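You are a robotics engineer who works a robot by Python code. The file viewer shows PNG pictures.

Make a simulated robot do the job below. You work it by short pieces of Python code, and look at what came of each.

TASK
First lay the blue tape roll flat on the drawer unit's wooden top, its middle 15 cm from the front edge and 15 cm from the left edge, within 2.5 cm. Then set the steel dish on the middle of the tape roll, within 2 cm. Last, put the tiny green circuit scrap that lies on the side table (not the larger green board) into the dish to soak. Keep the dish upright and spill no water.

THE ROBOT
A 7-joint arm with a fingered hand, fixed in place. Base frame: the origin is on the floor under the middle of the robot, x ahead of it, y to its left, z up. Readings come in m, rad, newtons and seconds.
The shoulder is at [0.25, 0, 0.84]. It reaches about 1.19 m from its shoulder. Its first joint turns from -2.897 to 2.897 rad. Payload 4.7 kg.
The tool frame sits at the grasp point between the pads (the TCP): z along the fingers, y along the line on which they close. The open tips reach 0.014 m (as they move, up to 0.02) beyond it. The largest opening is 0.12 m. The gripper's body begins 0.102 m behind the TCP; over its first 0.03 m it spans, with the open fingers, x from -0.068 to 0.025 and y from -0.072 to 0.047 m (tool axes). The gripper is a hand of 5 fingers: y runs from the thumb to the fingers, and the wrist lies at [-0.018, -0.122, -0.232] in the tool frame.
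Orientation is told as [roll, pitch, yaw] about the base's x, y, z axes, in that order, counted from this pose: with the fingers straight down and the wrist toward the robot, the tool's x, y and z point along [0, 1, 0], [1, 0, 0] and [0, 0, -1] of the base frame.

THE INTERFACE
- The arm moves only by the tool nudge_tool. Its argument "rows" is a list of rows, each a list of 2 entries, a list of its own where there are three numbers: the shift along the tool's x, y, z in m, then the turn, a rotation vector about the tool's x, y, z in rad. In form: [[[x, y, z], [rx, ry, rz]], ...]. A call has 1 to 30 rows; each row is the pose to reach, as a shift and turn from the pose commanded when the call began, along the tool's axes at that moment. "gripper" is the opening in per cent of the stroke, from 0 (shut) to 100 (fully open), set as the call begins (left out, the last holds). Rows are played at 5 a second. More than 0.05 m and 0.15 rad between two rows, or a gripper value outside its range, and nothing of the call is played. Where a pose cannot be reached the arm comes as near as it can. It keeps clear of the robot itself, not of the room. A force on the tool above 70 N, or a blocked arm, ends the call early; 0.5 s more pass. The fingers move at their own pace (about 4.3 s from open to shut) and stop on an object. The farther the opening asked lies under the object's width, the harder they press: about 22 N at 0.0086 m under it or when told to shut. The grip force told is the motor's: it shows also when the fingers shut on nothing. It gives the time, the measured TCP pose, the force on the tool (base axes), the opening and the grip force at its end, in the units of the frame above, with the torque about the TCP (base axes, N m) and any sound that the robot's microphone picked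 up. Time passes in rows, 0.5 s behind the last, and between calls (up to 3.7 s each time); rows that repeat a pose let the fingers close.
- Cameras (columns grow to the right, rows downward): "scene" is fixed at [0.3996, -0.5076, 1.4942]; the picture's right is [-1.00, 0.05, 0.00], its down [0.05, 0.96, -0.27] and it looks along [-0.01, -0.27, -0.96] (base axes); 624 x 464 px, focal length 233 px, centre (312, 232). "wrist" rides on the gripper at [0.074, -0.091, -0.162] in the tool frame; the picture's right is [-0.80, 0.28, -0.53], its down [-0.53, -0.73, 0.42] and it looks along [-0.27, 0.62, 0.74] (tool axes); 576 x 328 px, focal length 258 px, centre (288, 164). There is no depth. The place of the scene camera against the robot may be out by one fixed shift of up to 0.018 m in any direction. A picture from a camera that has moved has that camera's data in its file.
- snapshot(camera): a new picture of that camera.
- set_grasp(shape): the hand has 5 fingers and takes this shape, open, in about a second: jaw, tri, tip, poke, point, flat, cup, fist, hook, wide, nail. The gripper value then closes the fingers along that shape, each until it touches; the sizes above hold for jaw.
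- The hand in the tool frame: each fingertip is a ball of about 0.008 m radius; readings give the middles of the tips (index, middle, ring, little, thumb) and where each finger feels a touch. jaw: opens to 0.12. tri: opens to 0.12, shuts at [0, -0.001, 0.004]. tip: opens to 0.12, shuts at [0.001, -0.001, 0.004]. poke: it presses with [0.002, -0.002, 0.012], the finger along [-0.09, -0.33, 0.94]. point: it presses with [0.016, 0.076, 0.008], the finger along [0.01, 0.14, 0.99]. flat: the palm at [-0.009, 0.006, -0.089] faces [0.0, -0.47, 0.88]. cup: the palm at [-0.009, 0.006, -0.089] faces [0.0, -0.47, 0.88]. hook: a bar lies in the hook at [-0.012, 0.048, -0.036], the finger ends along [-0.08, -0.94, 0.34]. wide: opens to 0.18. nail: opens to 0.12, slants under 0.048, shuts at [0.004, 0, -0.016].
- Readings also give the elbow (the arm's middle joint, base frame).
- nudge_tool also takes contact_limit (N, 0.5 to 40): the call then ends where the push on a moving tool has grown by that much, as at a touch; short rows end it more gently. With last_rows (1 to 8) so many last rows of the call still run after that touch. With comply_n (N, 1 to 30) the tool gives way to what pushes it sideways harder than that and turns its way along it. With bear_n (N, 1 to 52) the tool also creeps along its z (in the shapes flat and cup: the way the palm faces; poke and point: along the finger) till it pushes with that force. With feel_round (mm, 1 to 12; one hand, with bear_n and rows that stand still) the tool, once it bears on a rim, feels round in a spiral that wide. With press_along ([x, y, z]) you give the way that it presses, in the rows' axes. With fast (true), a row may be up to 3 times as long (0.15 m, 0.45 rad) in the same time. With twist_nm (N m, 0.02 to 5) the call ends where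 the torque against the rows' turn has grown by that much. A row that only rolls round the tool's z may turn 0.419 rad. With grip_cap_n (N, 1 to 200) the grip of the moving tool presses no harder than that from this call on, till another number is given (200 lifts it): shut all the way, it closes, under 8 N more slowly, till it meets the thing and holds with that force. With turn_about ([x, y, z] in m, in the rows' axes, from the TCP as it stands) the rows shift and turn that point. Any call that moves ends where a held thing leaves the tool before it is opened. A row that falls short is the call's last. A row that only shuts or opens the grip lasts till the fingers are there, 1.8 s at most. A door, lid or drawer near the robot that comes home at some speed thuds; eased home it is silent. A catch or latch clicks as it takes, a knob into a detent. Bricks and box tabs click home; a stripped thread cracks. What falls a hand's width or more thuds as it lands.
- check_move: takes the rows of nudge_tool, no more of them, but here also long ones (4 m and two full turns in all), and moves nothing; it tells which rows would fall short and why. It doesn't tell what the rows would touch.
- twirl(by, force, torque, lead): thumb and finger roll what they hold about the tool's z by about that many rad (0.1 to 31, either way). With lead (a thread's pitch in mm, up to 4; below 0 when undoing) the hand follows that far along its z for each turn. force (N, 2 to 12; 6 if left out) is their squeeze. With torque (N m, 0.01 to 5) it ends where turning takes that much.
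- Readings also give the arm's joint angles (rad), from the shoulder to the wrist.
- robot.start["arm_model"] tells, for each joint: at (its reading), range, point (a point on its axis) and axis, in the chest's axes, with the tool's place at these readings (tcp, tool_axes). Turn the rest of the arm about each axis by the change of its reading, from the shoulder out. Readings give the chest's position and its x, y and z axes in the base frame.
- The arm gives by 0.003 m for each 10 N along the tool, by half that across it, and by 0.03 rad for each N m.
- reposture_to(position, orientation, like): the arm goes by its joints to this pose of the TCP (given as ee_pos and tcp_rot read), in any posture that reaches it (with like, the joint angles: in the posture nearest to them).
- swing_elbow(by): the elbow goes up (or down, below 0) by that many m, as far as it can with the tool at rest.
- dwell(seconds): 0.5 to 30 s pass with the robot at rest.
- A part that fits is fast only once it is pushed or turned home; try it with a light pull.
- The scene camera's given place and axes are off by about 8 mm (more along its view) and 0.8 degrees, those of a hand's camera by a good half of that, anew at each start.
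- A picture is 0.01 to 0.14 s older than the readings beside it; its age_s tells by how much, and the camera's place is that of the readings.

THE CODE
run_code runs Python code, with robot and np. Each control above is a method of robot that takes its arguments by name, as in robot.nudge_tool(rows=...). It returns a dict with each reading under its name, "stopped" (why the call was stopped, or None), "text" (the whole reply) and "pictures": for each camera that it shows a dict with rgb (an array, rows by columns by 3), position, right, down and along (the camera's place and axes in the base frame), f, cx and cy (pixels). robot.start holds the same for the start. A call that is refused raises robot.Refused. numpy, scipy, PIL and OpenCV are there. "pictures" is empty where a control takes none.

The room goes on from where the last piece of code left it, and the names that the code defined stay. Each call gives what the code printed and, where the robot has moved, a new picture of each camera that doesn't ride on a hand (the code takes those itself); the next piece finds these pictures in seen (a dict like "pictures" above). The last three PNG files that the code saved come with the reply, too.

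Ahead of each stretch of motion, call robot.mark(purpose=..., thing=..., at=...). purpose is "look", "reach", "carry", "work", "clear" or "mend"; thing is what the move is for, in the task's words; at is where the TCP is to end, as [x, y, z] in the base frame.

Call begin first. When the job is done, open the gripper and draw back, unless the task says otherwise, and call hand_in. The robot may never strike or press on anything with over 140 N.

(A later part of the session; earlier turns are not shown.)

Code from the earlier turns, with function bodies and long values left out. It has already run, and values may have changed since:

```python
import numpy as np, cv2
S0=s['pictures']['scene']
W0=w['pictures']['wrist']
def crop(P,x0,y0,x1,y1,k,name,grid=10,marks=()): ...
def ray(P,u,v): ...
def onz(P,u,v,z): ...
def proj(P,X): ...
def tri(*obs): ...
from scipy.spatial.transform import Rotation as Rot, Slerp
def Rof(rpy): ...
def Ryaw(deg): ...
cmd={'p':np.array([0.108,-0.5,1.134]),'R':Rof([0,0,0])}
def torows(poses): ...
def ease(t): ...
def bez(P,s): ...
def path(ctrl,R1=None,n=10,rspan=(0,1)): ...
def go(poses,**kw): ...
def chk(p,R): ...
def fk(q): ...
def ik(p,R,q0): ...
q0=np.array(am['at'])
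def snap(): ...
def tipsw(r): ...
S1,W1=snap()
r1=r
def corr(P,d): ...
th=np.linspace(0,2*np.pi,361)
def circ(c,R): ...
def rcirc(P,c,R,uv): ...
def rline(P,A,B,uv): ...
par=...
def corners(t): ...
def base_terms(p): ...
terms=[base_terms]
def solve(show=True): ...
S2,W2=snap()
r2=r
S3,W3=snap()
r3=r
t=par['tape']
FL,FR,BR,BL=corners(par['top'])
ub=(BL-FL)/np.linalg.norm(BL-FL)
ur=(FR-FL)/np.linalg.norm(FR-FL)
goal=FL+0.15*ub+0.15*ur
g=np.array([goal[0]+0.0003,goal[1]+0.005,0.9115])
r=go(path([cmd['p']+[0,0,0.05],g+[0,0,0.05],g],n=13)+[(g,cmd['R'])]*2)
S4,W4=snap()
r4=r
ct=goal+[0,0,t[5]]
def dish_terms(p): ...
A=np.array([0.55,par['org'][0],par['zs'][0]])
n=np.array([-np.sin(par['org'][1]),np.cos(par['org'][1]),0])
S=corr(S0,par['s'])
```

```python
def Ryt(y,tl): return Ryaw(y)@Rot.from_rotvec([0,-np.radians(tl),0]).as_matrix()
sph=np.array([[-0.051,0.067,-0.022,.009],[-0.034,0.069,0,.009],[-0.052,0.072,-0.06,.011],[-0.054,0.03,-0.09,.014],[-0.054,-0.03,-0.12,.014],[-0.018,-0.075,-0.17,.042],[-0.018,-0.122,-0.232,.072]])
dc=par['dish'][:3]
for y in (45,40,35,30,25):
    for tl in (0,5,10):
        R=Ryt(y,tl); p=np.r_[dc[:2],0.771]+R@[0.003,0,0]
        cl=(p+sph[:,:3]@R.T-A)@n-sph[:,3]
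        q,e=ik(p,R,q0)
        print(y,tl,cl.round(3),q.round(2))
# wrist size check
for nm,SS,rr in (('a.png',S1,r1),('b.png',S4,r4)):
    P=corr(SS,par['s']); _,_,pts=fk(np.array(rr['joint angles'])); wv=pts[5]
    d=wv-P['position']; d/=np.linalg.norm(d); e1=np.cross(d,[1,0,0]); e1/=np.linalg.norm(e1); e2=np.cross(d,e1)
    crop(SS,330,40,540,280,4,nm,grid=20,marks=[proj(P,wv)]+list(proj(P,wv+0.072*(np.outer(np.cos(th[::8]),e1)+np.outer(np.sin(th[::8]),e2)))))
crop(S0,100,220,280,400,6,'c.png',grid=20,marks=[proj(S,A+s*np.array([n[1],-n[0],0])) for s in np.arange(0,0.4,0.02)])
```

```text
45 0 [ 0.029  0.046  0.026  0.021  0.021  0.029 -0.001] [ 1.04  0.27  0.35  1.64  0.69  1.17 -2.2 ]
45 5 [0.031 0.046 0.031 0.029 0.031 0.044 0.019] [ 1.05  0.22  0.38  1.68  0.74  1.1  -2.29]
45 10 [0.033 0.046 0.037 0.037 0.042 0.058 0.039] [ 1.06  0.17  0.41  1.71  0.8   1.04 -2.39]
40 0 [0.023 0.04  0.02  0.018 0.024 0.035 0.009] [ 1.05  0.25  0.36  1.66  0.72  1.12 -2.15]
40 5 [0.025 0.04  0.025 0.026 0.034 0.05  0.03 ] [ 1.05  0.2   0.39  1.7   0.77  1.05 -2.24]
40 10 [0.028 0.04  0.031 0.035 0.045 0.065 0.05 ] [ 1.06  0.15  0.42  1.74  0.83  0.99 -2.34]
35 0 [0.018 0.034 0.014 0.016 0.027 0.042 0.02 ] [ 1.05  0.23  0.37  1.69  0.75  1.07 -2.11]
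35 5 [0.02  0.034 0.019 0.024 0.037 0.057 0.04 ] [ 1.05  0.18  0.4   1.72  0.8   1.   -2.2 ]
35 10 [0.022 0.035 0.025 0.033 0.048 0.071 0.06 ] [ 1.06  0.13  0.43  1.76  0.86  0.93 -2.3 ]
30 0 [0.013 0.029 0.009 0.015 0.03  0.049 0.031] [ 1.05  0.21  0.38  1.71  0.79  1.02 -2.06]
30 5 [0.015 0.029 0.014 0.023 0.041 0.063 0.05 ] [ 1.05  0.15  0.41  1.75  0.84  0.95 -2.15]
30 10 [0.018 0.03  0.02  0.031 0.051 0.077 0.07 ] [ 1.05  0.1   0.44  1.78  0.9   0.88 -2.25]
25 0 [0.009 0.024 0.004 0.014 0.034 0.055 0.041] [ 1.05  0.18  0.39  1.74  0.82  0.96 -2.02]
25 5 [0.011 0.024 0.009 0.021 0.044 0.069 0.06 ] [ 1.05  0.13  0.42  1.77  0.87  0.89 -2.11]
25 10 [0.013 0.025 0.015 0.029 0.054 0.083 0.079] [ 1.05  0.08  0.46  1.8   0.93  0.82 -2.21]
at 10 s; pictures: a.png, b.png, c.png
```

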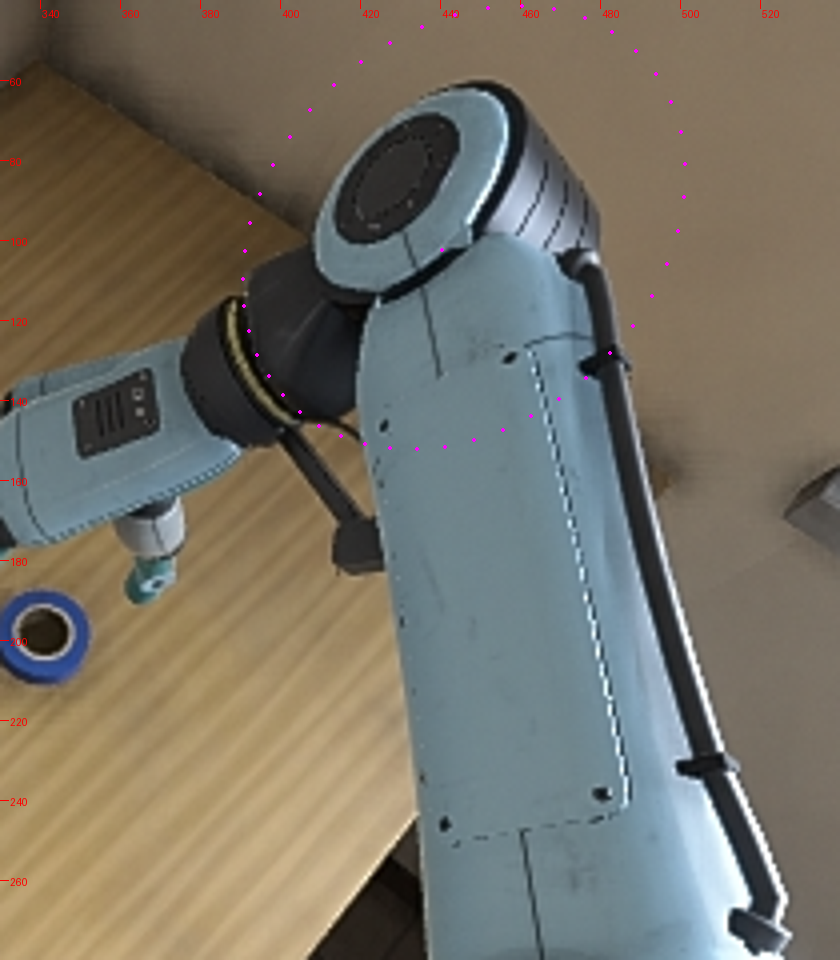

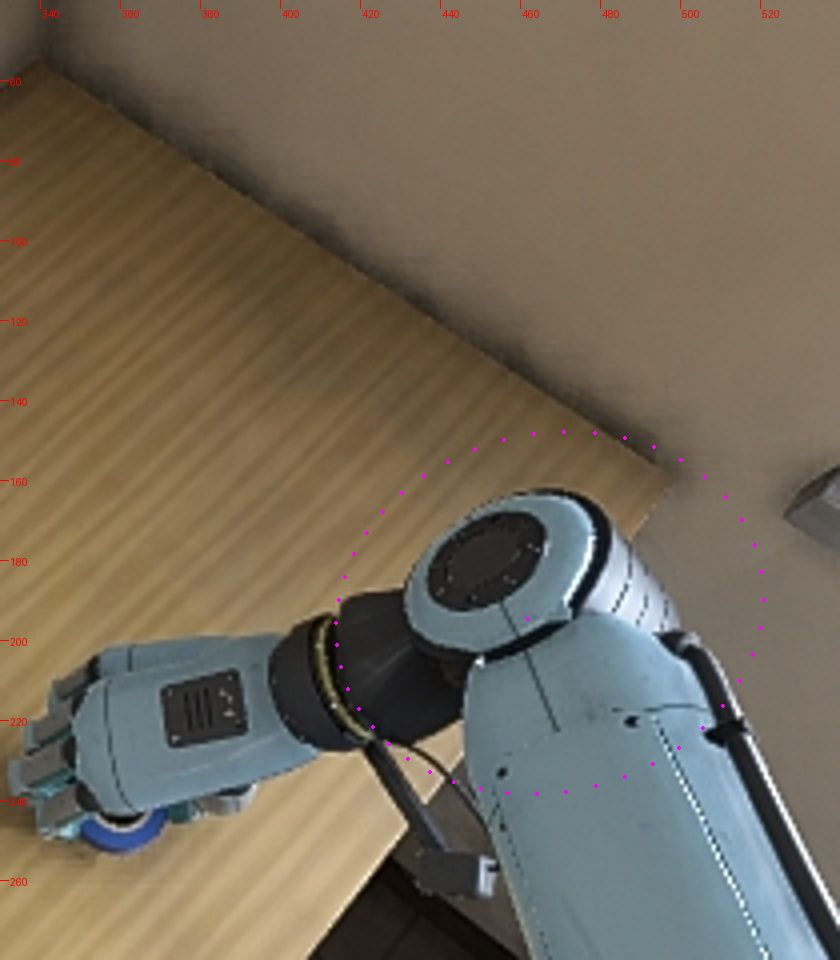

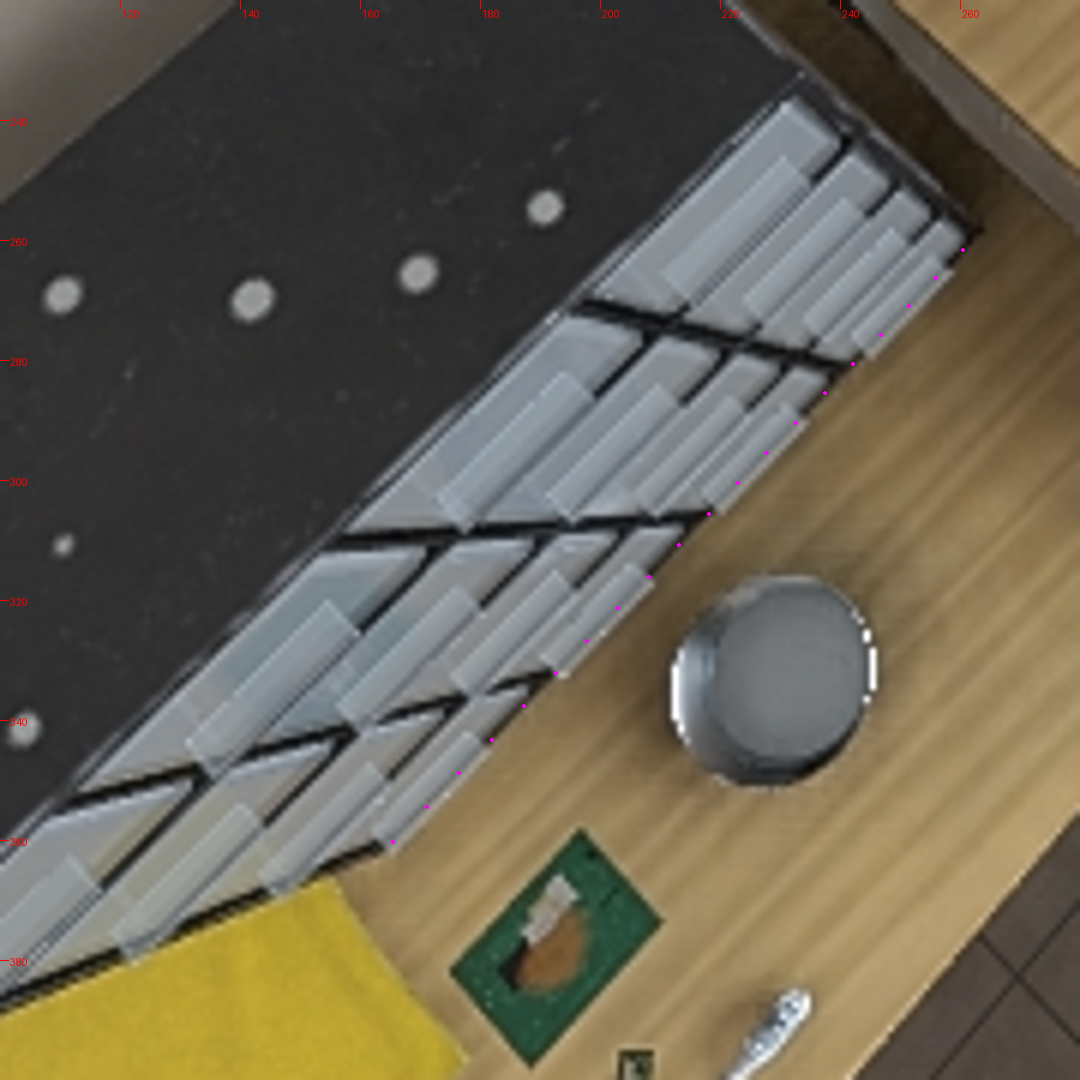

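```python
e=cmd['p']+[0.008,0.008,0.06]
robot.mark(purpose='clear',thing='blue tape roll',at=e.tolist())
r=go([(cmd['p'],cmd['R'])]+path([cmd['p']+[0,0,0.045],e],n=5),gripper=75)
S5,W5=snap(); r5=r
crop(W5,0,0,576,328,2,'a.png',grid=50,marks=list(proj(corr(W5,par['w']),circ(ct,t[2])[::10])))
Rd=Ryt(44,6); pg=np.r_[dc[:2],0.771]+Rd@[0.003,0,0]
pre=pg+[0,0,0.075]+0.012*n
P=path([[0.48,-0.47,1.02],pre+[0,0,0.15]+0.015*n,pre],Rd,n=17,rspan=(0,0.85))
FL,FR,BR,BL=corners(par['top']); ub=(BL-FL)/np.linalg.norm(BL-FL); ur=(FR-FL)/np.linalg.norm(FR-FL)
for p,R in P:
    thumb=p+R@[0,-0.078,0.012]
    print(p.round(3),'org',((p+sph[:,:3]@R.T-A)@n-sph[:,3]).min().round(3),'thumb beyond edge',(-(thumb-FL)@ur).round(3),'above',(thumb[2]-FL[2]).round(3))
print(robot.check_move(rows=torows(P))['text'])
```

```text
clock: 13.3
ee_pos: [0.2729, -0.6272, 0.9711]
tcp_rot: [0.0, 0.0, -0.001]
wrist_force: [0.6, -0.7, 0.1]
wrist_torque: [-0.01, -0.02, 0.02]
finger_gap: 0.0903
finger_force: 0.1
shape: jaw
fingertips: [[0.0067, 0.0535, 0.0047], [-0.0124, 0.053, 0.0051], [-0.0329, 0.055, 0.0002], [-0.0502, 0.0559, -0.0168], [0.0003, -0.0552, 0.0035]]
joint angles: [1.724, 0.302, 0.176, 1.342, 0.641, 1.463, -1.843]
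elbow: [0.2165, -0.219, 1.2692]
joints allow a turn about the tool's z of: [4.189, -1.047]
chest position: [0.2499, 0.0004, 0.8394]
chest axes: [[1.0, 0.0, -0.0001], [0.0, 1.0, 0.0001], [0.0001, -0.0001, 1.0]]
[ 0.275 -0.624  0.972] org 0.096 thumb beyond edge -0.188 above 0.065
[ 0.285 -0.617  0.974] org 0.095 thumb beyond edge -0.177 above 0.067
[ 0.301 -0.605  0.978] org 0.093 thumb beyond edge -0.159 above 0.07
[ 0.323 -0.589  0.982] org 0.091 thumb beyond edge -0.135 above 0.074
[ 0.35  -0.569  0.987] org 0.088 thumb beyond edge -0.105 above 0.079
[ 0.382 -0.547  0.991] org 0.085 thumb beyond edge -0.07 above 0.083
[ 0.417 -0.523  0.994] org 0.082 thumb beyond edge -0.031 above 0.085
[ 0.454 -0.498  0.994] org 0.078 thumb beyond edge 0.011 above 0.086
[ 0.492 -0.473  0.99 ] org 0.073 thumb beyond edge 0.053 above 0.082
[ 0.53  -0.451  0.98 ] org 0.067 thumb beyond edge 0.095 above 0.072
[ 0.564 -0.432  0.962] org 0.061 thumb beyond edge 0.131 above 0.054
[ 0.59  -0.419  0.937] org 0.055 thumb beyond edge 0.159 above 0.029
[ 0.607 -0.413  0.908] org 0.048 thumb beyond edge 0.175 above 0.001
[ 0.615 -0.411  0.882] org 0.042 thumb beyond edge 0.182 above -0.025
[ 0.619 -0.411  0.862] org 0.039 thumb beyond edge 0.185 above -0.045
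[ 0.621 -0.411  0.85 ] org 0.038 thumb beyond edge 0.186 above -0.057
[ 0.621 -0.411  0.846] org 0.037 thumb beyond edge 0.186 above -0.062
every row is in reach
fingertips at the last pose, as now bent (base frame): [[0.655, -0.37, 0.84], [0.669, -0.385, 0.842], [0.683, -0.398, 0.849], [0.696, -0.408, 0.868], [0.582, -0.45, 0.842]]
at 13 s; pictures: scene, a.png
```

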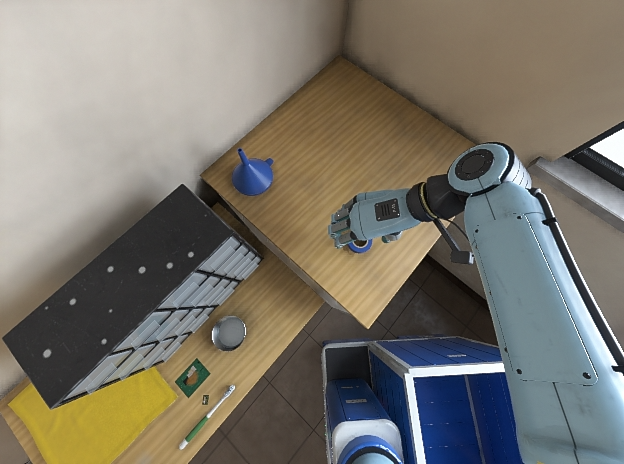

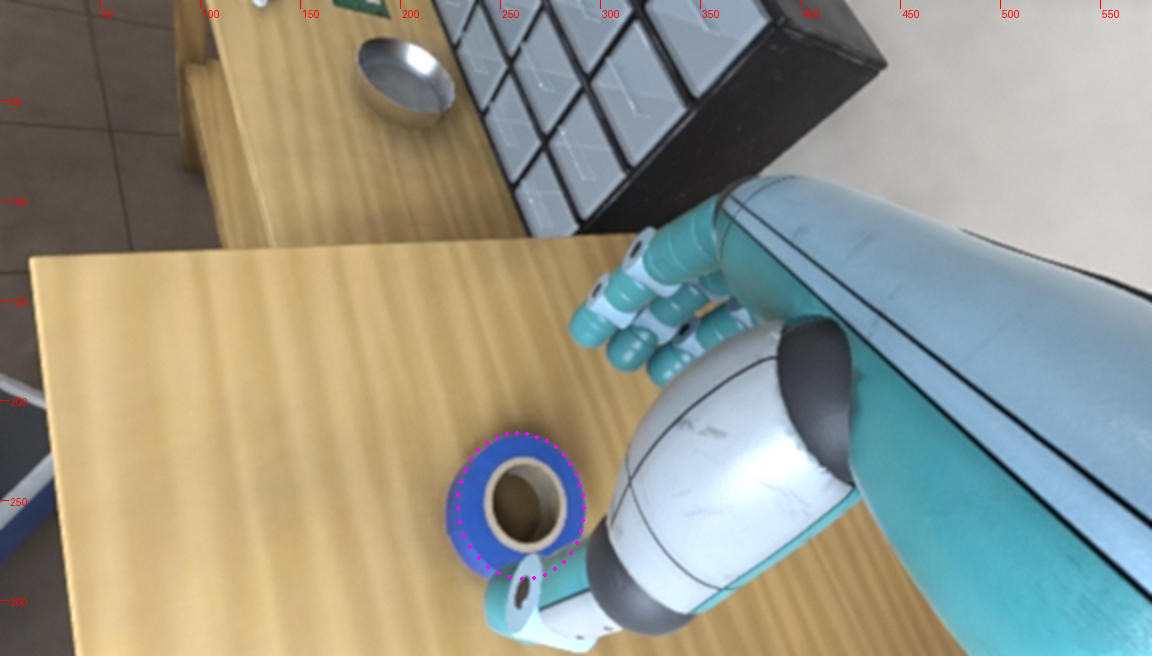

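```python
robot.mark(purpose='reach',thing='steel dish',at=pg.tolist())
r=go(P,gripper=100)
S6,W6=snap(); r6=r
d=par['dish']; w6=corr(W6,par['w'])
crop(W6,0,0,576,328,2,'a.png',grid=50,marks=list(proj(w6,circ(d[:3],d[3])[::10])))
crop(W6,150,150,330,328,6,'b.png',grid=10)
crop(S6,150,220,390,420,5,'c.png',grid=20,marks=list(proj(corr(S6,par['s']),circ(ct,t[2])[::20])))
```

```text
clock: 17.1
ee_pos: [0.6243, -0.4121, 0.8454]
tcp_rot: [-0.102, -0.001, 0.765]
wrist_force: [0.3, 0.4, -1.2]
wrist_torque: [0.02, 0.02, -0.01]
finger_gap: 0.1149
finger_force: 0.1
shape: jaw
fingertips: [[0.0069, 0.0645, 0.0051], [-0.0143, 0.0679, 0.005], [-0.0329, 0.0694, 0.0008], [-0.051, 0.0665, -0.0221], [0.0002, -0.0682, 0.0019]]
joint angles: [1.054, 0.148, 0.307, 1.698, 0.714, 1.182, -2.199]
elbow: [0.3404, -0.156, 1.2795]
joints allow a turn about the tool's z of: [1.396, -1.222]
chest position: [0.2499, 0.0004, 0.8394]
chest axes: [[1.0, 0.0001, -0.0001], [-0.0001, 1.0, 0.0001], [0.0001, -0.0001, 1.0]]
at 17 s; pictures: scene, a.png, b.png, c.png
```

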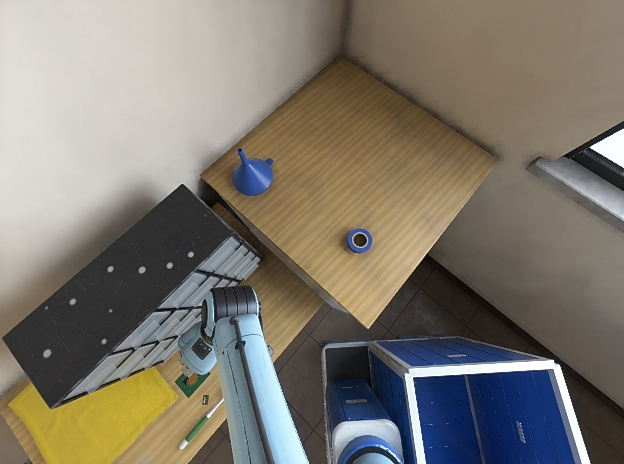

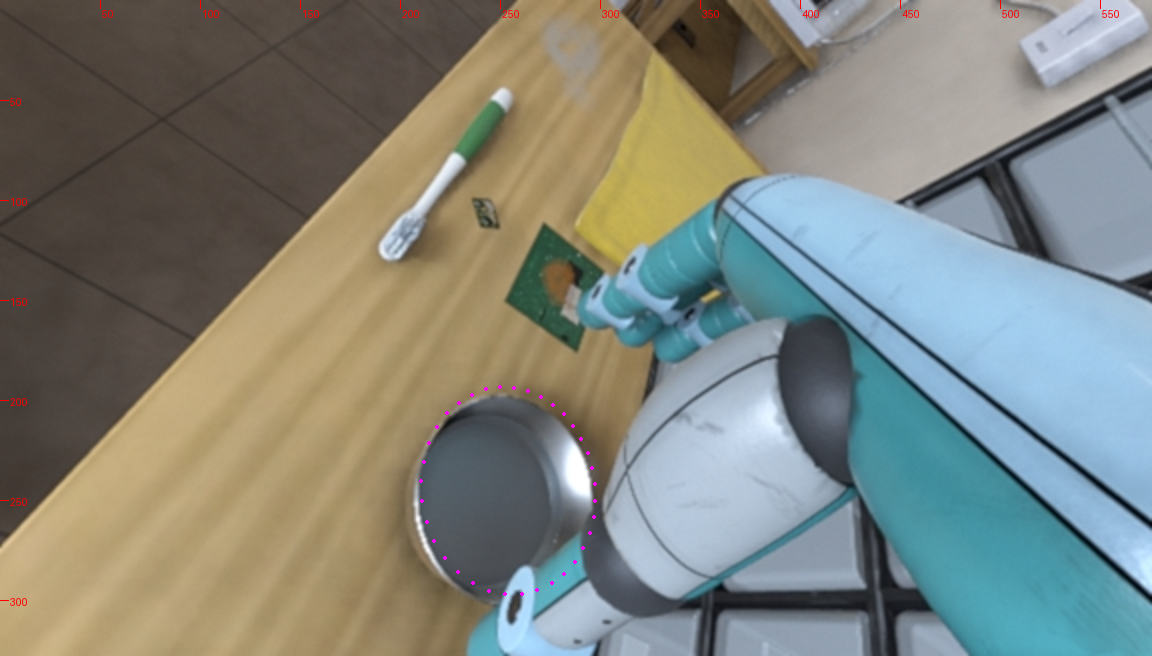

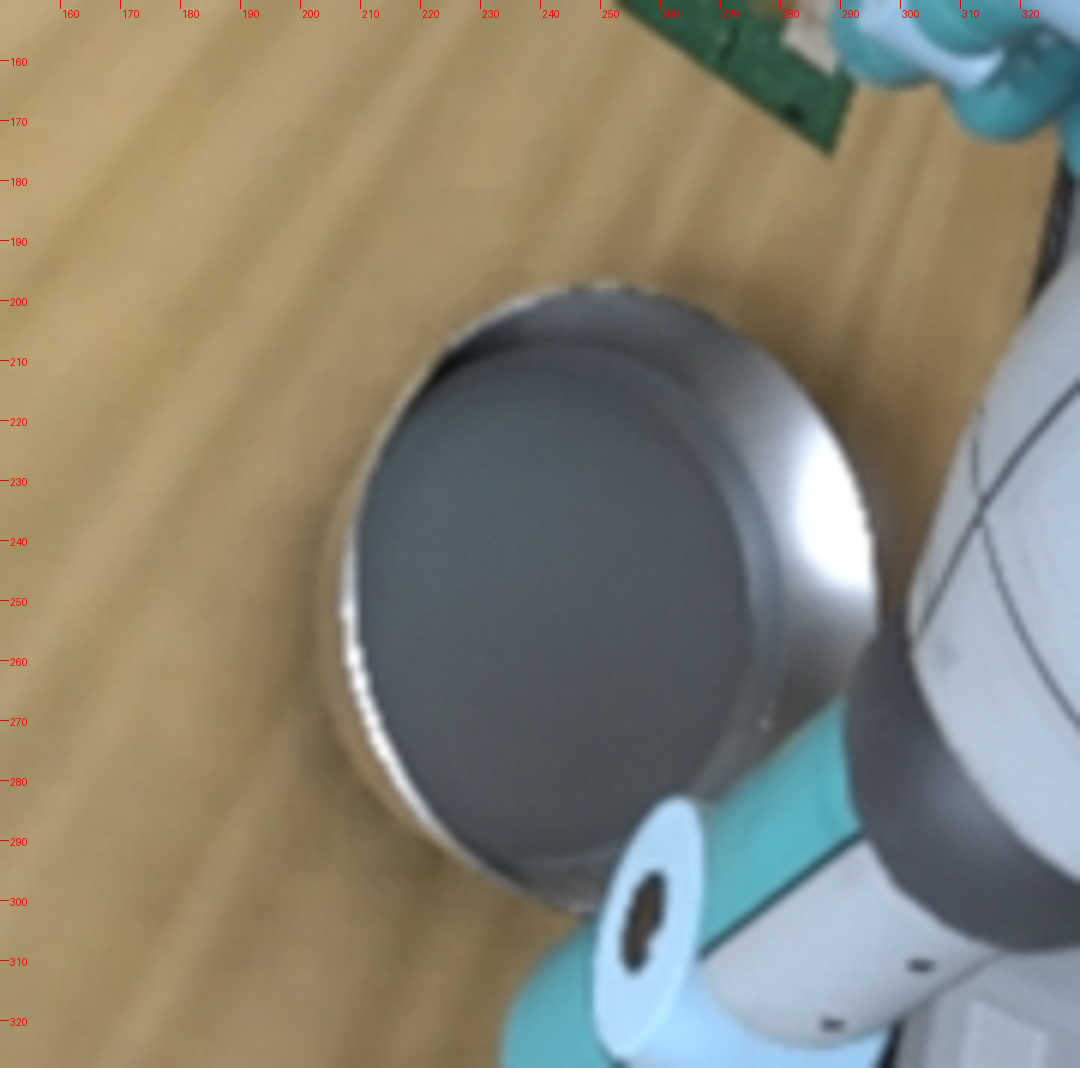

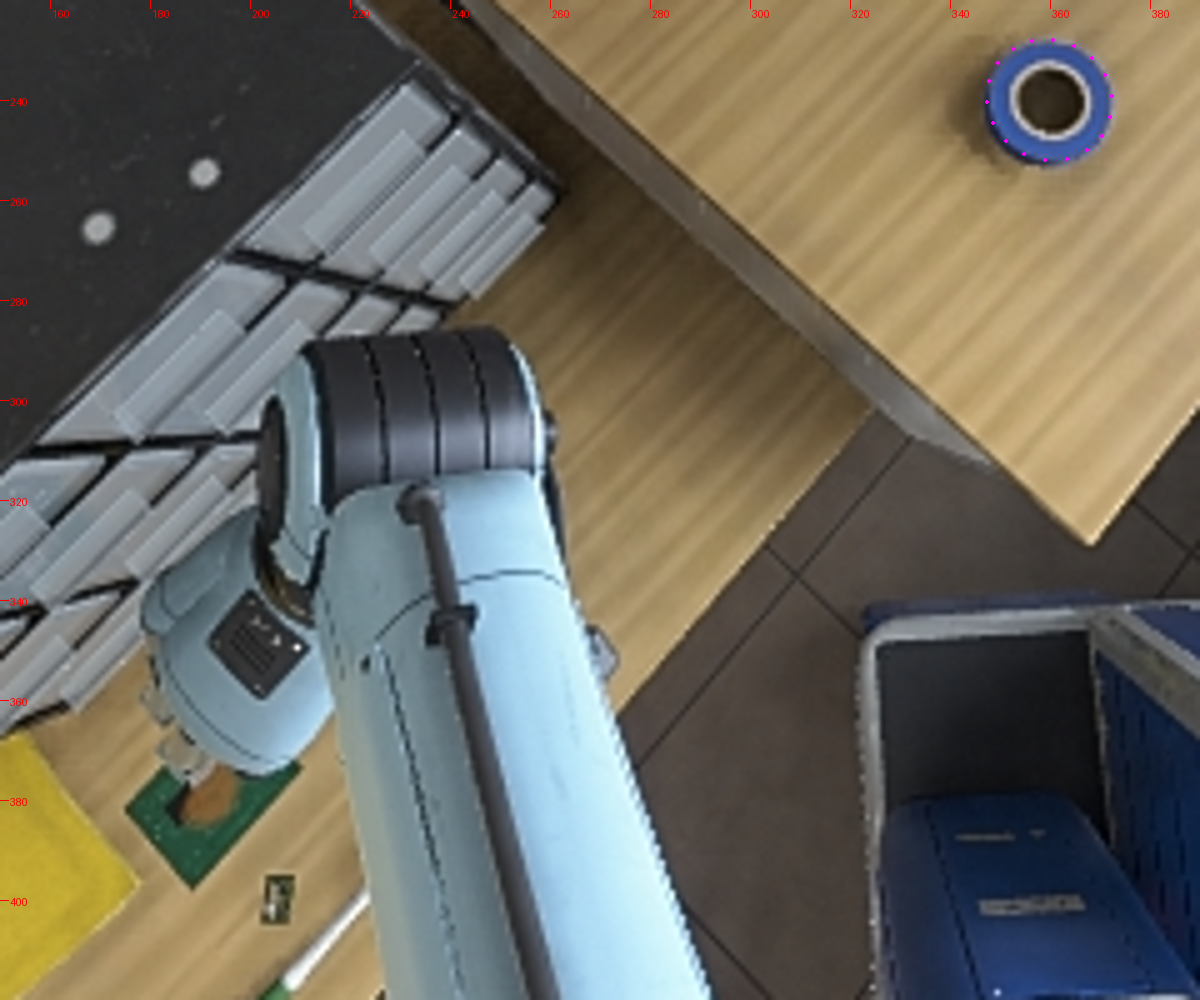

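```python
cm=[(robot.start,[0.108,-0.5,1.134],W0),(r1,[0.306,-0.758,0.975],W1),(r2,[0.301,-0.752,0.912],W2),(r3,[0.301,-0.752,0.912],W3),(r4,g,W4),(r5,e,W5),(r6,pre,W6)]
for rr,c,W in cm:
    p,R,_=fk(np.array(rr['joint angles'])); Rm=Rof(rr['tcp_rot'])
    print('meas-cmd',(np.array(rr['ee_pos'])-c).round(4),'fk-cmd',(p-c).round(4),'cam in tool',(Rm.T@(W['position']-rr['ee_pos'])).round(4),(Rm.T@W['along']).round(4))
crop(W6,175,35,310,185,7,'a.png')
crop(W6,228,90,260,122,28,'b.png',grid=5)
crop(W5,160,0,250,80,10,'c.png')
```

```text
meas-cmd [0. 0. 0.] fk-cmd [ 0.0001 -0.0001 -0.0009] cam in tool [ 0.0731 -0.0911 -0.1616] [-0.265   0.6222  0.7368]
meas-cmd [ 0.0007 -0.0002  0.    ] fk-cmd [ 0.0004 -0.0001 -0.0009] cam in tool [ 0.0738 -0.0906 -0.1611] [-0.2664  0.6199  0.7381]
meas-cmd [-0.0002  0.0006 -0.0001] fk-cmd [-0.      0.0009 -0.0004] cam in tool [ 0.0739 -0.0898 -0.1624] [-0.2646  0.6226  0.7366]
meas-cmd [ 0.0011 -0.0015 -0.0001] fk-cmd [-0.0001  0.0002 -0.0011] cam in tool [ 0.0747 -0.0915 -0.1619] [-0.2657  0.6206  0.7378]
meas-cmd [ 0.0011 -0.0002 -0.0012] fk-cmd [0.0004 0.0005 0.0007] cam in tool [ 0.0745 -0.09   -0.1626] [-0.2654  0.6193  0.7389]
meas-cmd [ 0.0013 -0.0006 -0.0004] fk-cmd [ 0.0011  0.0007 -0.    ] cam in tool [ 0.0739 -0.0912 -0.1633] [-0.2666  0.6203  0.7377]
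meas-cmd [ 0.0033 -0.0006 -0.0003] fk-cmd [0.0016 0.0007 0.0006] cam in tool [ 0.0772 -0.0937 -0.1623] [-0.2663  0.6218  0.7365]
at 17 s; pictures: a.png, b.png, c.png
```

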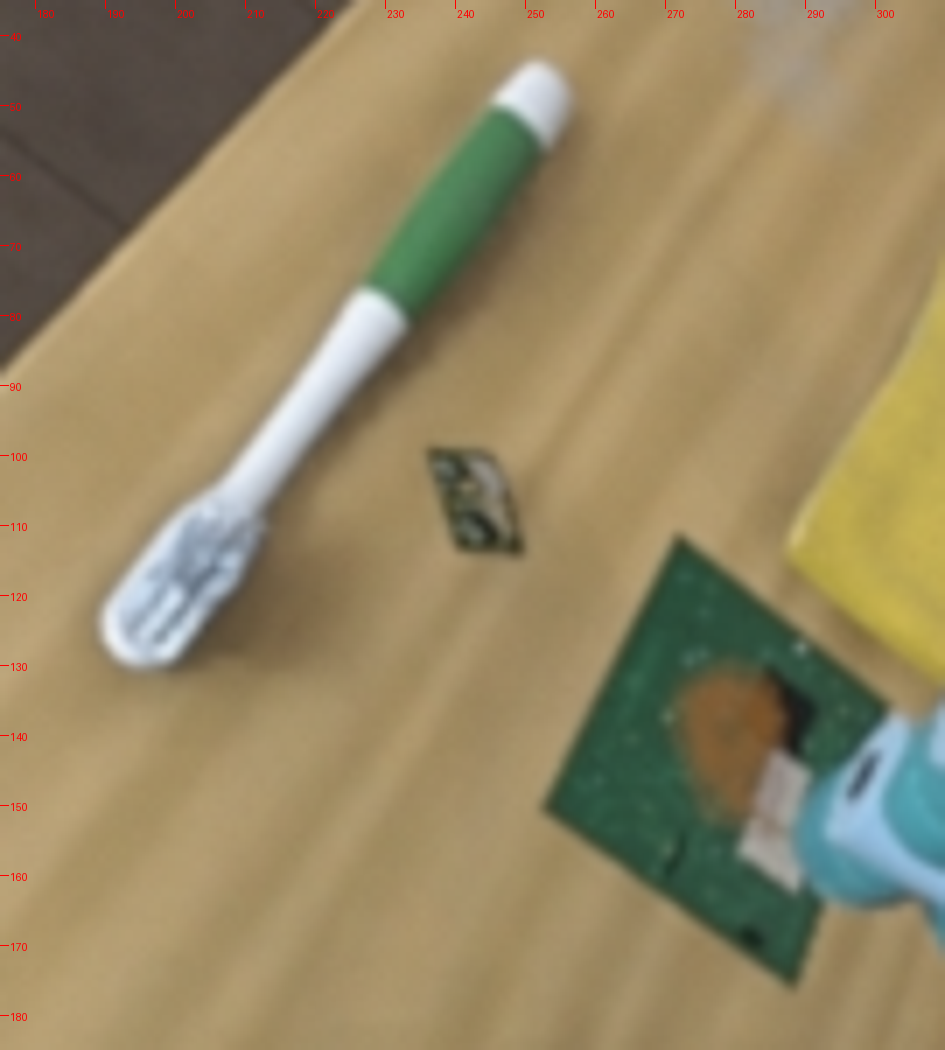

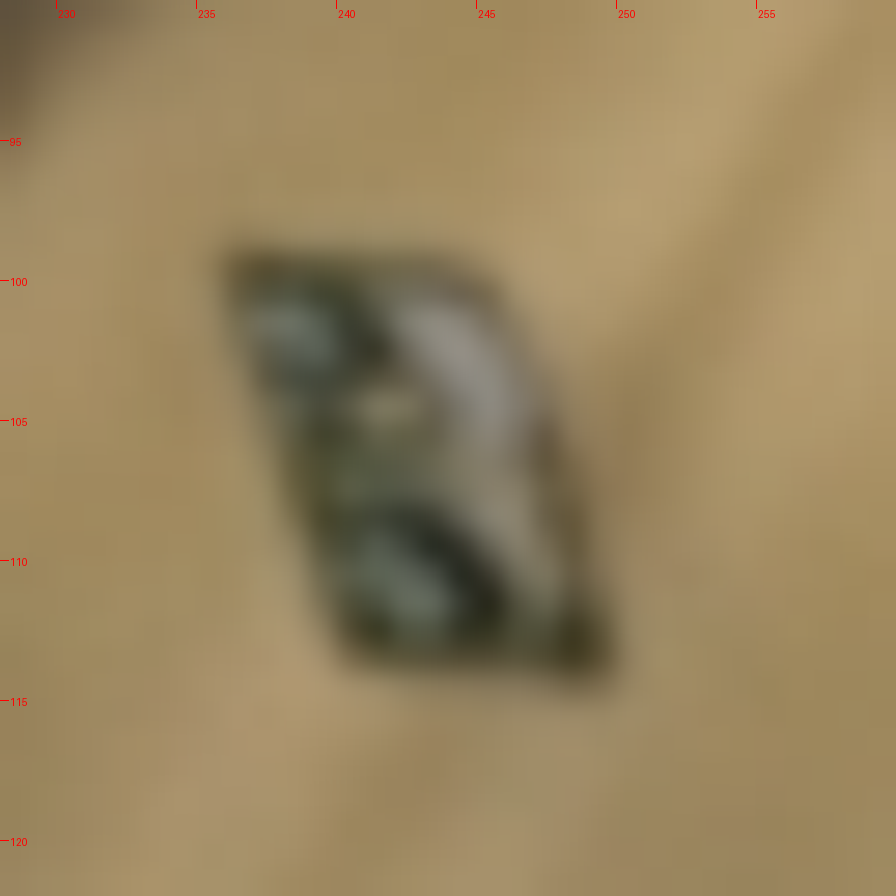

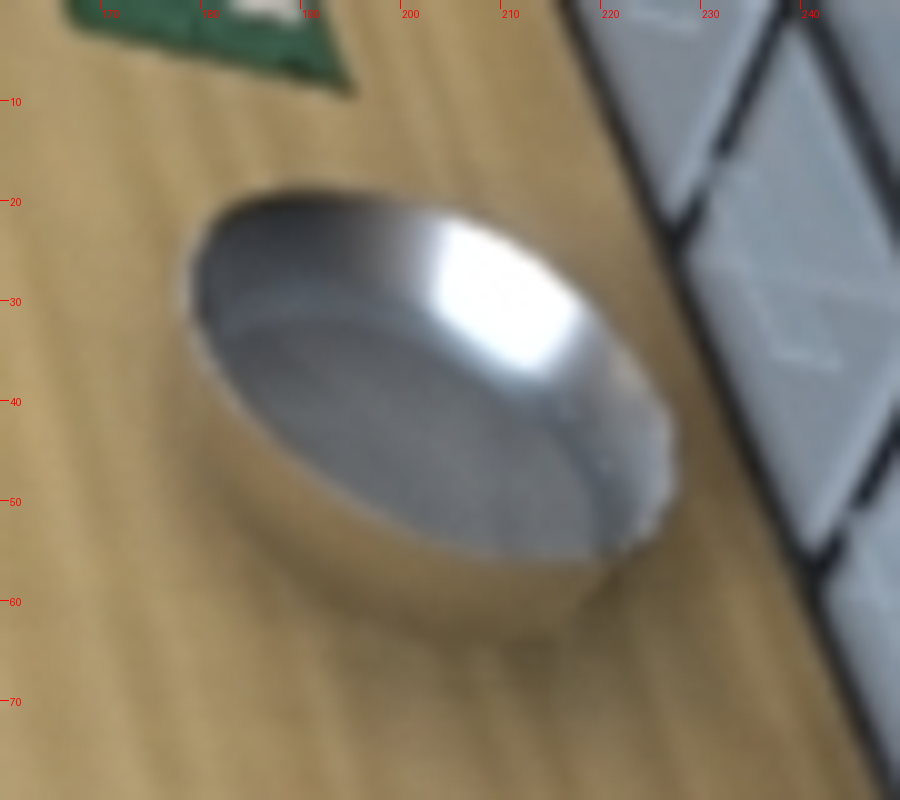

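```python
Rc=[Ryaw(0)]*6+[Rd]
Bm=Rot.from_matrix([R.T@np.array([W['right'],W['down'],W['along']]).T for R,(_,_,W) in zip(Rc,cm)]).mean().as_matrix(); tm=np.array([0.0742,-0.0908,-0.1622])
def fixcam(W,pc,Rcm,rr):
    if W.get('fixed'): return W
    B=np.array([W['right'],W['down'],W['along']]).T
    R=Rot.from_matrix([Rcm,Rcm,Rof(rr['tcp_rot']),B@Bm.T]).mean().as_matrix()
    p=0.6*np.array(pc)+0.2*np.array(rr['ee_pos'])+0.2*(W['position']-R@tm); B=R@Bm
    W.update(position=p+R@tm,right=B[:,0],down=B[:,1],along=B[:,2],fixed=True,tcp=p,R=R); return W
for R,(rr,c,W) in zip(Rc,cm): fixcam(W,c,R,rr)
par['scrap']=np.array([0.70,-0.253,-0.05,0.016,0.023]); par['tape2']=goal[:2].copy(); par['wat']=np.array([0.039,0.758,0.041])
def scr(p):
    s=p['scrap']; ex=np.array([np.cos(s[2]),np.sin(s[2]),0]); ey=np.array([-ex[1],ex[0],0]); c=np.r_[s[:2],p['zs']+0.001]
    return np.array([c+a*ex*s[3]/2+b*ey*s[4]/2 for a,b in ((1,-1),(-1,-1),(-1,1),(1,1))])
def t6(p):
    S=corr(S0,p['s']); w5=corr(W5,p['w']); w6=corr(W6,p['w']); w2=corr(W2,p['w']); d=p['dish']; c=d[:3]; cb=np.r_[d[:2],p['zs']]; o={}
    o['d6']=np.r_[rcirc(w6,c,d[3],[(251,196.7),(206.6,250),(296.5,250),(221,210),(279.5,209.5),(291,227),(218,286),(247,302)]),rcirc(w6,cb,d[4],[(202.8,255),(207,277)])/2]/0.6
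    o['w6']=np.r_[rcirc(w6,cb+[0,0,0.0015],p['wat'][0],[(239,210.3),(275.3,252),(265,223),(238,293)]),rcirc(w6,np.r_[d[:2],p['wat'][1]],p['wat'][2],[(243,206.5),(280.7,250),(269,219),(243,296.5)])]/1.0
    o['d5']=rcirc(w5,c,d[3],[(177.8,29),(191,18.7),(227.7,45),(216,56.5),(190,46.2),(213.5,25.3)])/0.6
    zb=p['zs']+0.0015
    o['p6']=np.r_[proj(w6,np.r_[p['A'],zb])-(288.8,176.3),proj(w6,np.r_[p['B'],zb])-(252.3,150),proj(w6,np.r_[p['C'],zb])-(271.8,111),proj(w5,np.r_[p['A'],zb])-(195.8,9.6),(proj(w6,p['tb1'])-(230.7,77.5))/2,(proj(w6,p['tb2'])-(249.7,52))/2]/0.6
    o['scr']=np.r_[(proj(w6,scr(p))-[(250.2,114.6),(240.3,113.8),(235.6,98.6),(245.2,99.3)]).ravel(),(proj(S,scr(p))-[(203,395),(209,395),(208,404.7),(202,404.7)]).ravel()]/0.6
    FL,FR,BR,BL=corners(p['top']); t=p['tape']; c2=np.r_[p['tape2'],p['top'][5]+t[5]]; c1=np.r_[t[:2],p['top'][5]+t[5]]
    o['t2']=np.r_[(proj(S,c2)-(360,239.9))/0.3,(proj(w5,FL)-(15.3,128.3))/1.2,rcirc(w5,c2,t[3],[(242,252),(283.3,252),(262,228.3),(263,276)])/0.8,rcirc(w2,c1,t[3],[(290.5,194.2),(271,217),(297,249)])/0.8]
    return o
terms.append(t6); solve()
FL,FR,BR,BL=corners(par['top']); ub=(BL-FL)/np.linalg.norm(BL-FL); ur=(FR-FL)/np.linalg.norm(FR-FL)
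print('tape from front, left',(par['tape2']-FL[:2])@ub[:2],(par['tape2']-FL[:2])@ur[:2])
```

```text
s [0.0078 0.0078 0.0044 0.012  0.0016 0.0018] +- [0.0028 0.0017 0.0012 0.0029 0.0047 0.0014]
w [ 0.0007  0.0007  0.001   0.0012 -0.0002  0.0013] +- [0.0007 0.0006 0.0011 0.0013 0.0016 0.0014]
top [ 0.2631 -0.4282 -0.7872  0.6108  0.6063  0.8963] +- [0.0009 0.0008 0.0021 0.0038 0.0023 0.0012]
tape [ 0.3007 -0.7571  0.0316  0.0207  0.0171  0.0201] +- [0.0007 0.0007 0.0003 0.0002 0.0003 0.0009]
zs [0.7516] +- [0.0018]
fun [ 0.5409 -0.8425  1.022 ] +- [0.0019 0.0014 0.0013]
A [ 0.7259 -0.3616] +- [0.0019 0.0009]
B [ 0.6835 -0.3196] +- [0.0016 0.001 ]
C [ 0.7394 -0.2642] +- [0.0019 0.0012]
D [ 0.7806 -0.3042] +- [0.0025 0.0016]
tb1 [ 0.684  -0.2191  0.7588] +- [0.0027 0.0021 0.0037]
tb2 [ 0.7335 -0.1699  0.7585] +- [0.0029 0.0023 0.0036]
dish [ 0.6286 -0.425   0.7816  0.0475  0.0407] +- [0.0012 0.0005 0.0014 0.0002 0.001 ]
org [-0.6247  0.7858] +- [0.0035 0.0113]
scrap [ 0.6931 -0.2575 -0.0433  0.0153  0.0227] +- [0.0015 0.001  0.03   0.0008 0.0008]
tape2 [ 0.2626 -0.6398] +- [0.0008 0.0008]
wat [0.0403 0.7621 0.0424] +- [0.0007 0.0024 0.0008]
prior [ 0.7  0.7  0.4  1.2  0.2  0.2  0.2  0.2  0.3  0.2 -0.   0.2]
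corn [-0.3  0.1 -0.  -0.5 -0.6  0.6  0.6 -1.1  0.5 -0.7 -0.3 -0.8]
line [ 0.4 -0.1 -0.5 -0.4  0.3  0.1 -0.5 -1.   0.1]
tapeS [-0.   0.6  0.1  0.2  0.4]
tapeW [-0.3 -0.6  0.6  0.4 -0.1 -0.6  0.2 -0.   0.3 -0.2  0.4 -0.4  0.  -0.2  0.5  1.  -0.5 -0.4 -0.7  0.3  0.2]
tipS [ 0.4 -0.3  1.2  0.   0.8 -0.3 -0.2  0.8 -0.7 -0.3 -0.8 -0.4]
tipW [-0.2  0.3 -0.6 -0.8 -0.6  0.6]
pts [ 0.  -0.3  0.7  0.4  0.4  0.2 -0.1 -0.2  0.3 -0.2 -0.1 -0.5  0.3  0.4  0.7 -0.1 -0.2  0.3  0.5 -0.   0.   0.5  0.6  0.1]
fun [-0.2  0.6  0.1  0.3]
dS [-0.1  0.6 -1.8 -1.1  0.1 -1.2 -0.7 -0.7]
d0 [ 0.8 -0.1  0.8  0.8 -0.   1.2]
d1 [-1.6 -0.1  0.4  0.2 -0.4  0.4 -0.4  0.2  0.8]
d4 [ 1.   1.3  1.2  0.1  0.1 -0.6  0.7 -0.6 -0.4 -0.3]
l4 [ 0.3  0.1  0.3  0.3 -0.2]
org [-0.3  0.5 -0.3  0.   0.1  0.1 -0.3]
d6 [-0.4  0.4  1.  -0.5  0.1  0.   2.3 -1.  -0.9  1. ]
w6 [ 0.2  0.8  0.6 -1.1 -0.1 -0.1  0.2  0. ]
d5 [ 0.1 -0.5  0.6 -0.8 -1.7  1.6]
p6 [-0.1 -0.4  0.2  0.1  0.1  0.  -0.   0.  -0.5  0.2 -0.3  0.2]
scr [ 0.2 -0.6  0.2 -0.  -0.  -0.5  0.6 -0.1  0.7 -0.3  0.  -0.4  0.1 -0.4  0.6 -0.2]
t2 [ 0.1  0.3 -0.   1.1  0.2 -0.1 -0.1 -0.2  0.8  0.2 -1.3]
tape from front, left 0.1494709923834079 0.1497041665911468
at 17 s; pictures: none, as the robot has not moved
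```

```python
d=par['dish']; dc=d[:3].copy()
pg=np.r_[dc[:2],0.774]+Rd@[0.0035,0.0008,0]; pg[2]=0.774
robot.mark(purpose='reach',thing='steel dish',at=pg.tolist())
r=go(path([pg+[0,0,0.055],pg+[0,0,0.04],pg],n=9))
S7,W7=snap(); r7=r; fixcam(W7,cmd['p'],cmd['R'],r)
crop(W7,180,120,420,328,5,'a.png',grid=20,marks=list(proj(corr(W7,par['w']),circ(dc,d[3])[::10])))
```

```text
clock: 19.3
ee_pos: [0.6275, -0.4227, 0.774]
tcp_rot: [-0.102, -0.001, 0.765]
wrist_force: [-0.1, 0.4, 0.2]
wrist_torque: [-0.03, 0.0, 0.0]
finger_gap: 0.1149
finger_force: 0.0
shape: jaw
fingertips: [[0.0069, 0.0645, 0.0051], [-0.0143, 0.0679, 0.005], [-0.0329, 0.0694, 0.0008], [-0.051, 0.0665, -0.0221], [0.0002, -0.0682, 0.0019]]
joint angles: [1.058, 0.216, 0.374, 1.695, 0.752, 1.089, -2.295]
elbow: [0.3608, -0.1953, 1.258]
joints allow a turn about the tool's z of: [4.014, -1.222]
chest position: [0.2499, 0.0004, 0.8394]
chest axes: [[1.0, 0.0, -0.0001], [0.0, 1.0, 0.0001], [0.0001, -0.0001, 1.0]]
at 19 s; pictures: scene, a.png
```

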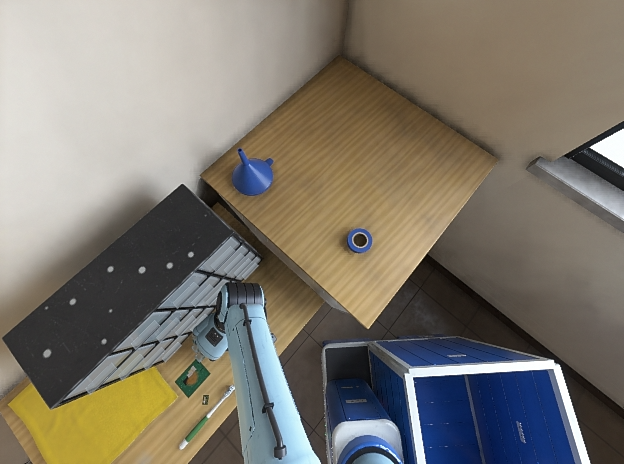

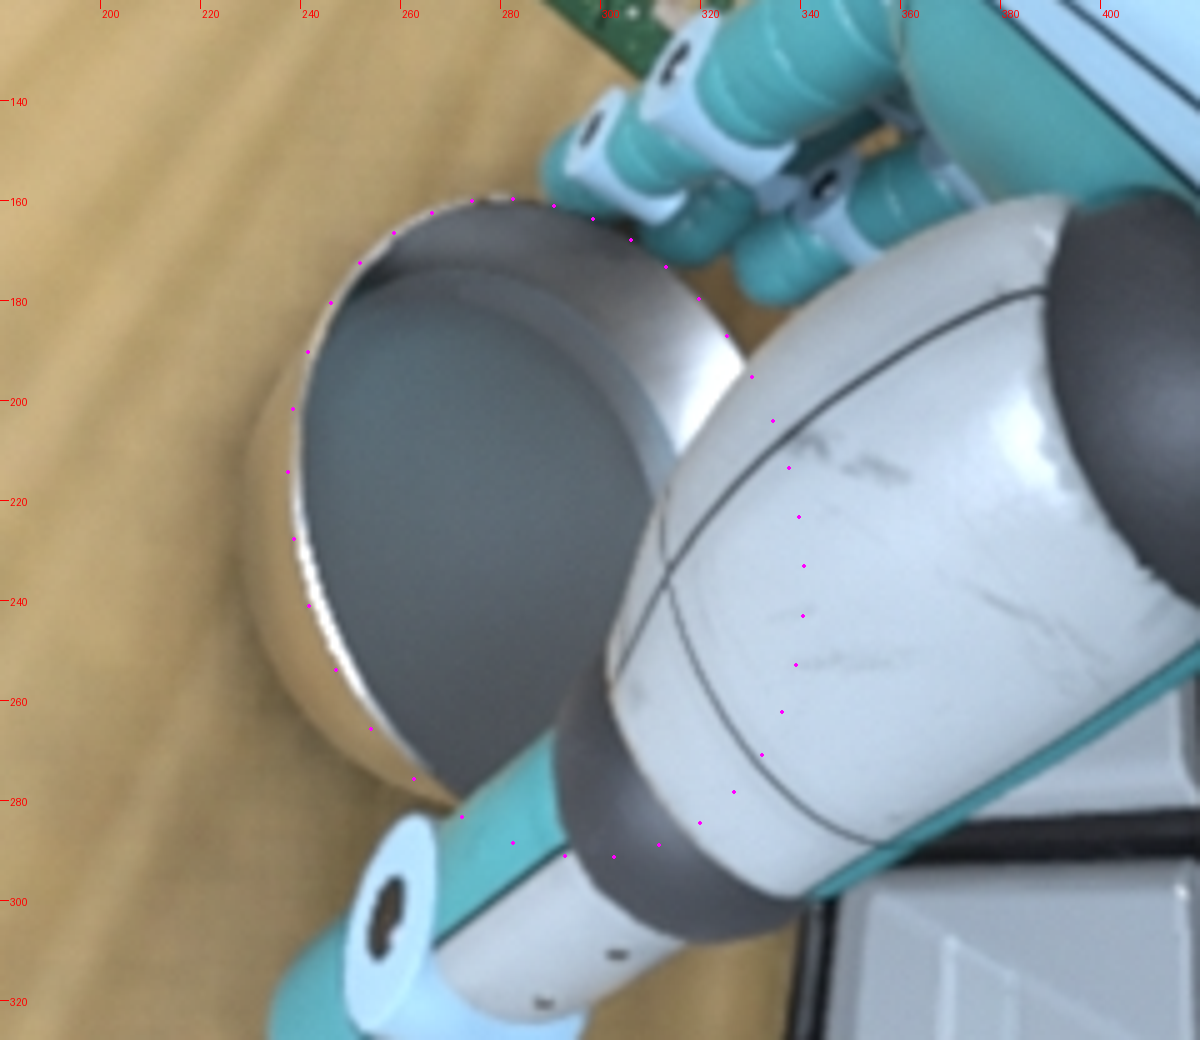

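```python
r=go([(cmd['p'],cmd['R'])],gripper=62,grip_cap_n=11)
S8,W8=snap(); r8=r; fixcam(W8,cmd['p'],cmd['R'],r)
crop(W8,180,120,420,328,5,'a.png',grid=20,marks=list(proj(corr(W8,par['w']),circ(dc,d[3])[::10])))
crop(W8,0,0,576,328,2,'b.png',grid=50)
```

```text
clock: 20.7
ee_pos: [0.6275, -0.4227, 0.7738]
tcp_rot: [-0.102, -0.001, 0.765]
wrist_force: [0.4, 0.2, 0.8]
mean force: [0.1, -0.2, -0.05]
wrist_torque: [-0.02, -0.03, -0.02]
finger_gap: 0.0822
finger_force: 10.8
shape: jaw
fingertips: [[0.0082, 0.0502, 0.0051], [-0.0132, 0.0515, 0.0056], [-0.0329, 0.0459, 0.001], [-0.0499, 0.0444, -0.0128], [0.0003, -0.0486, 0.0036]]
touch: [[0.0048, 0.0456, 0.0019], [-0.0132, 0.0459, 0.0032], [-0.029, 0.0396, -0.0014], -, [0.001, -0.0422, -0.0013]]
joint angles: [1.058, 0.216, 0.374, 1.695, 0.752, 1.087, -2.295]
elbow: [0.3608, -0.1953, 1.258]
joints allow a turn about the tool's z of: [4.014, -1.222]
chest position: [0.2499, 0.0004, 0.8394]
chest axes: [[1.0, 0.0, -0.0001], [0.0, 1.0, 0.0001], [0.0001, -0.0001, 1.0]]
at 21 s; pictures: scene, a.png, b.png
```

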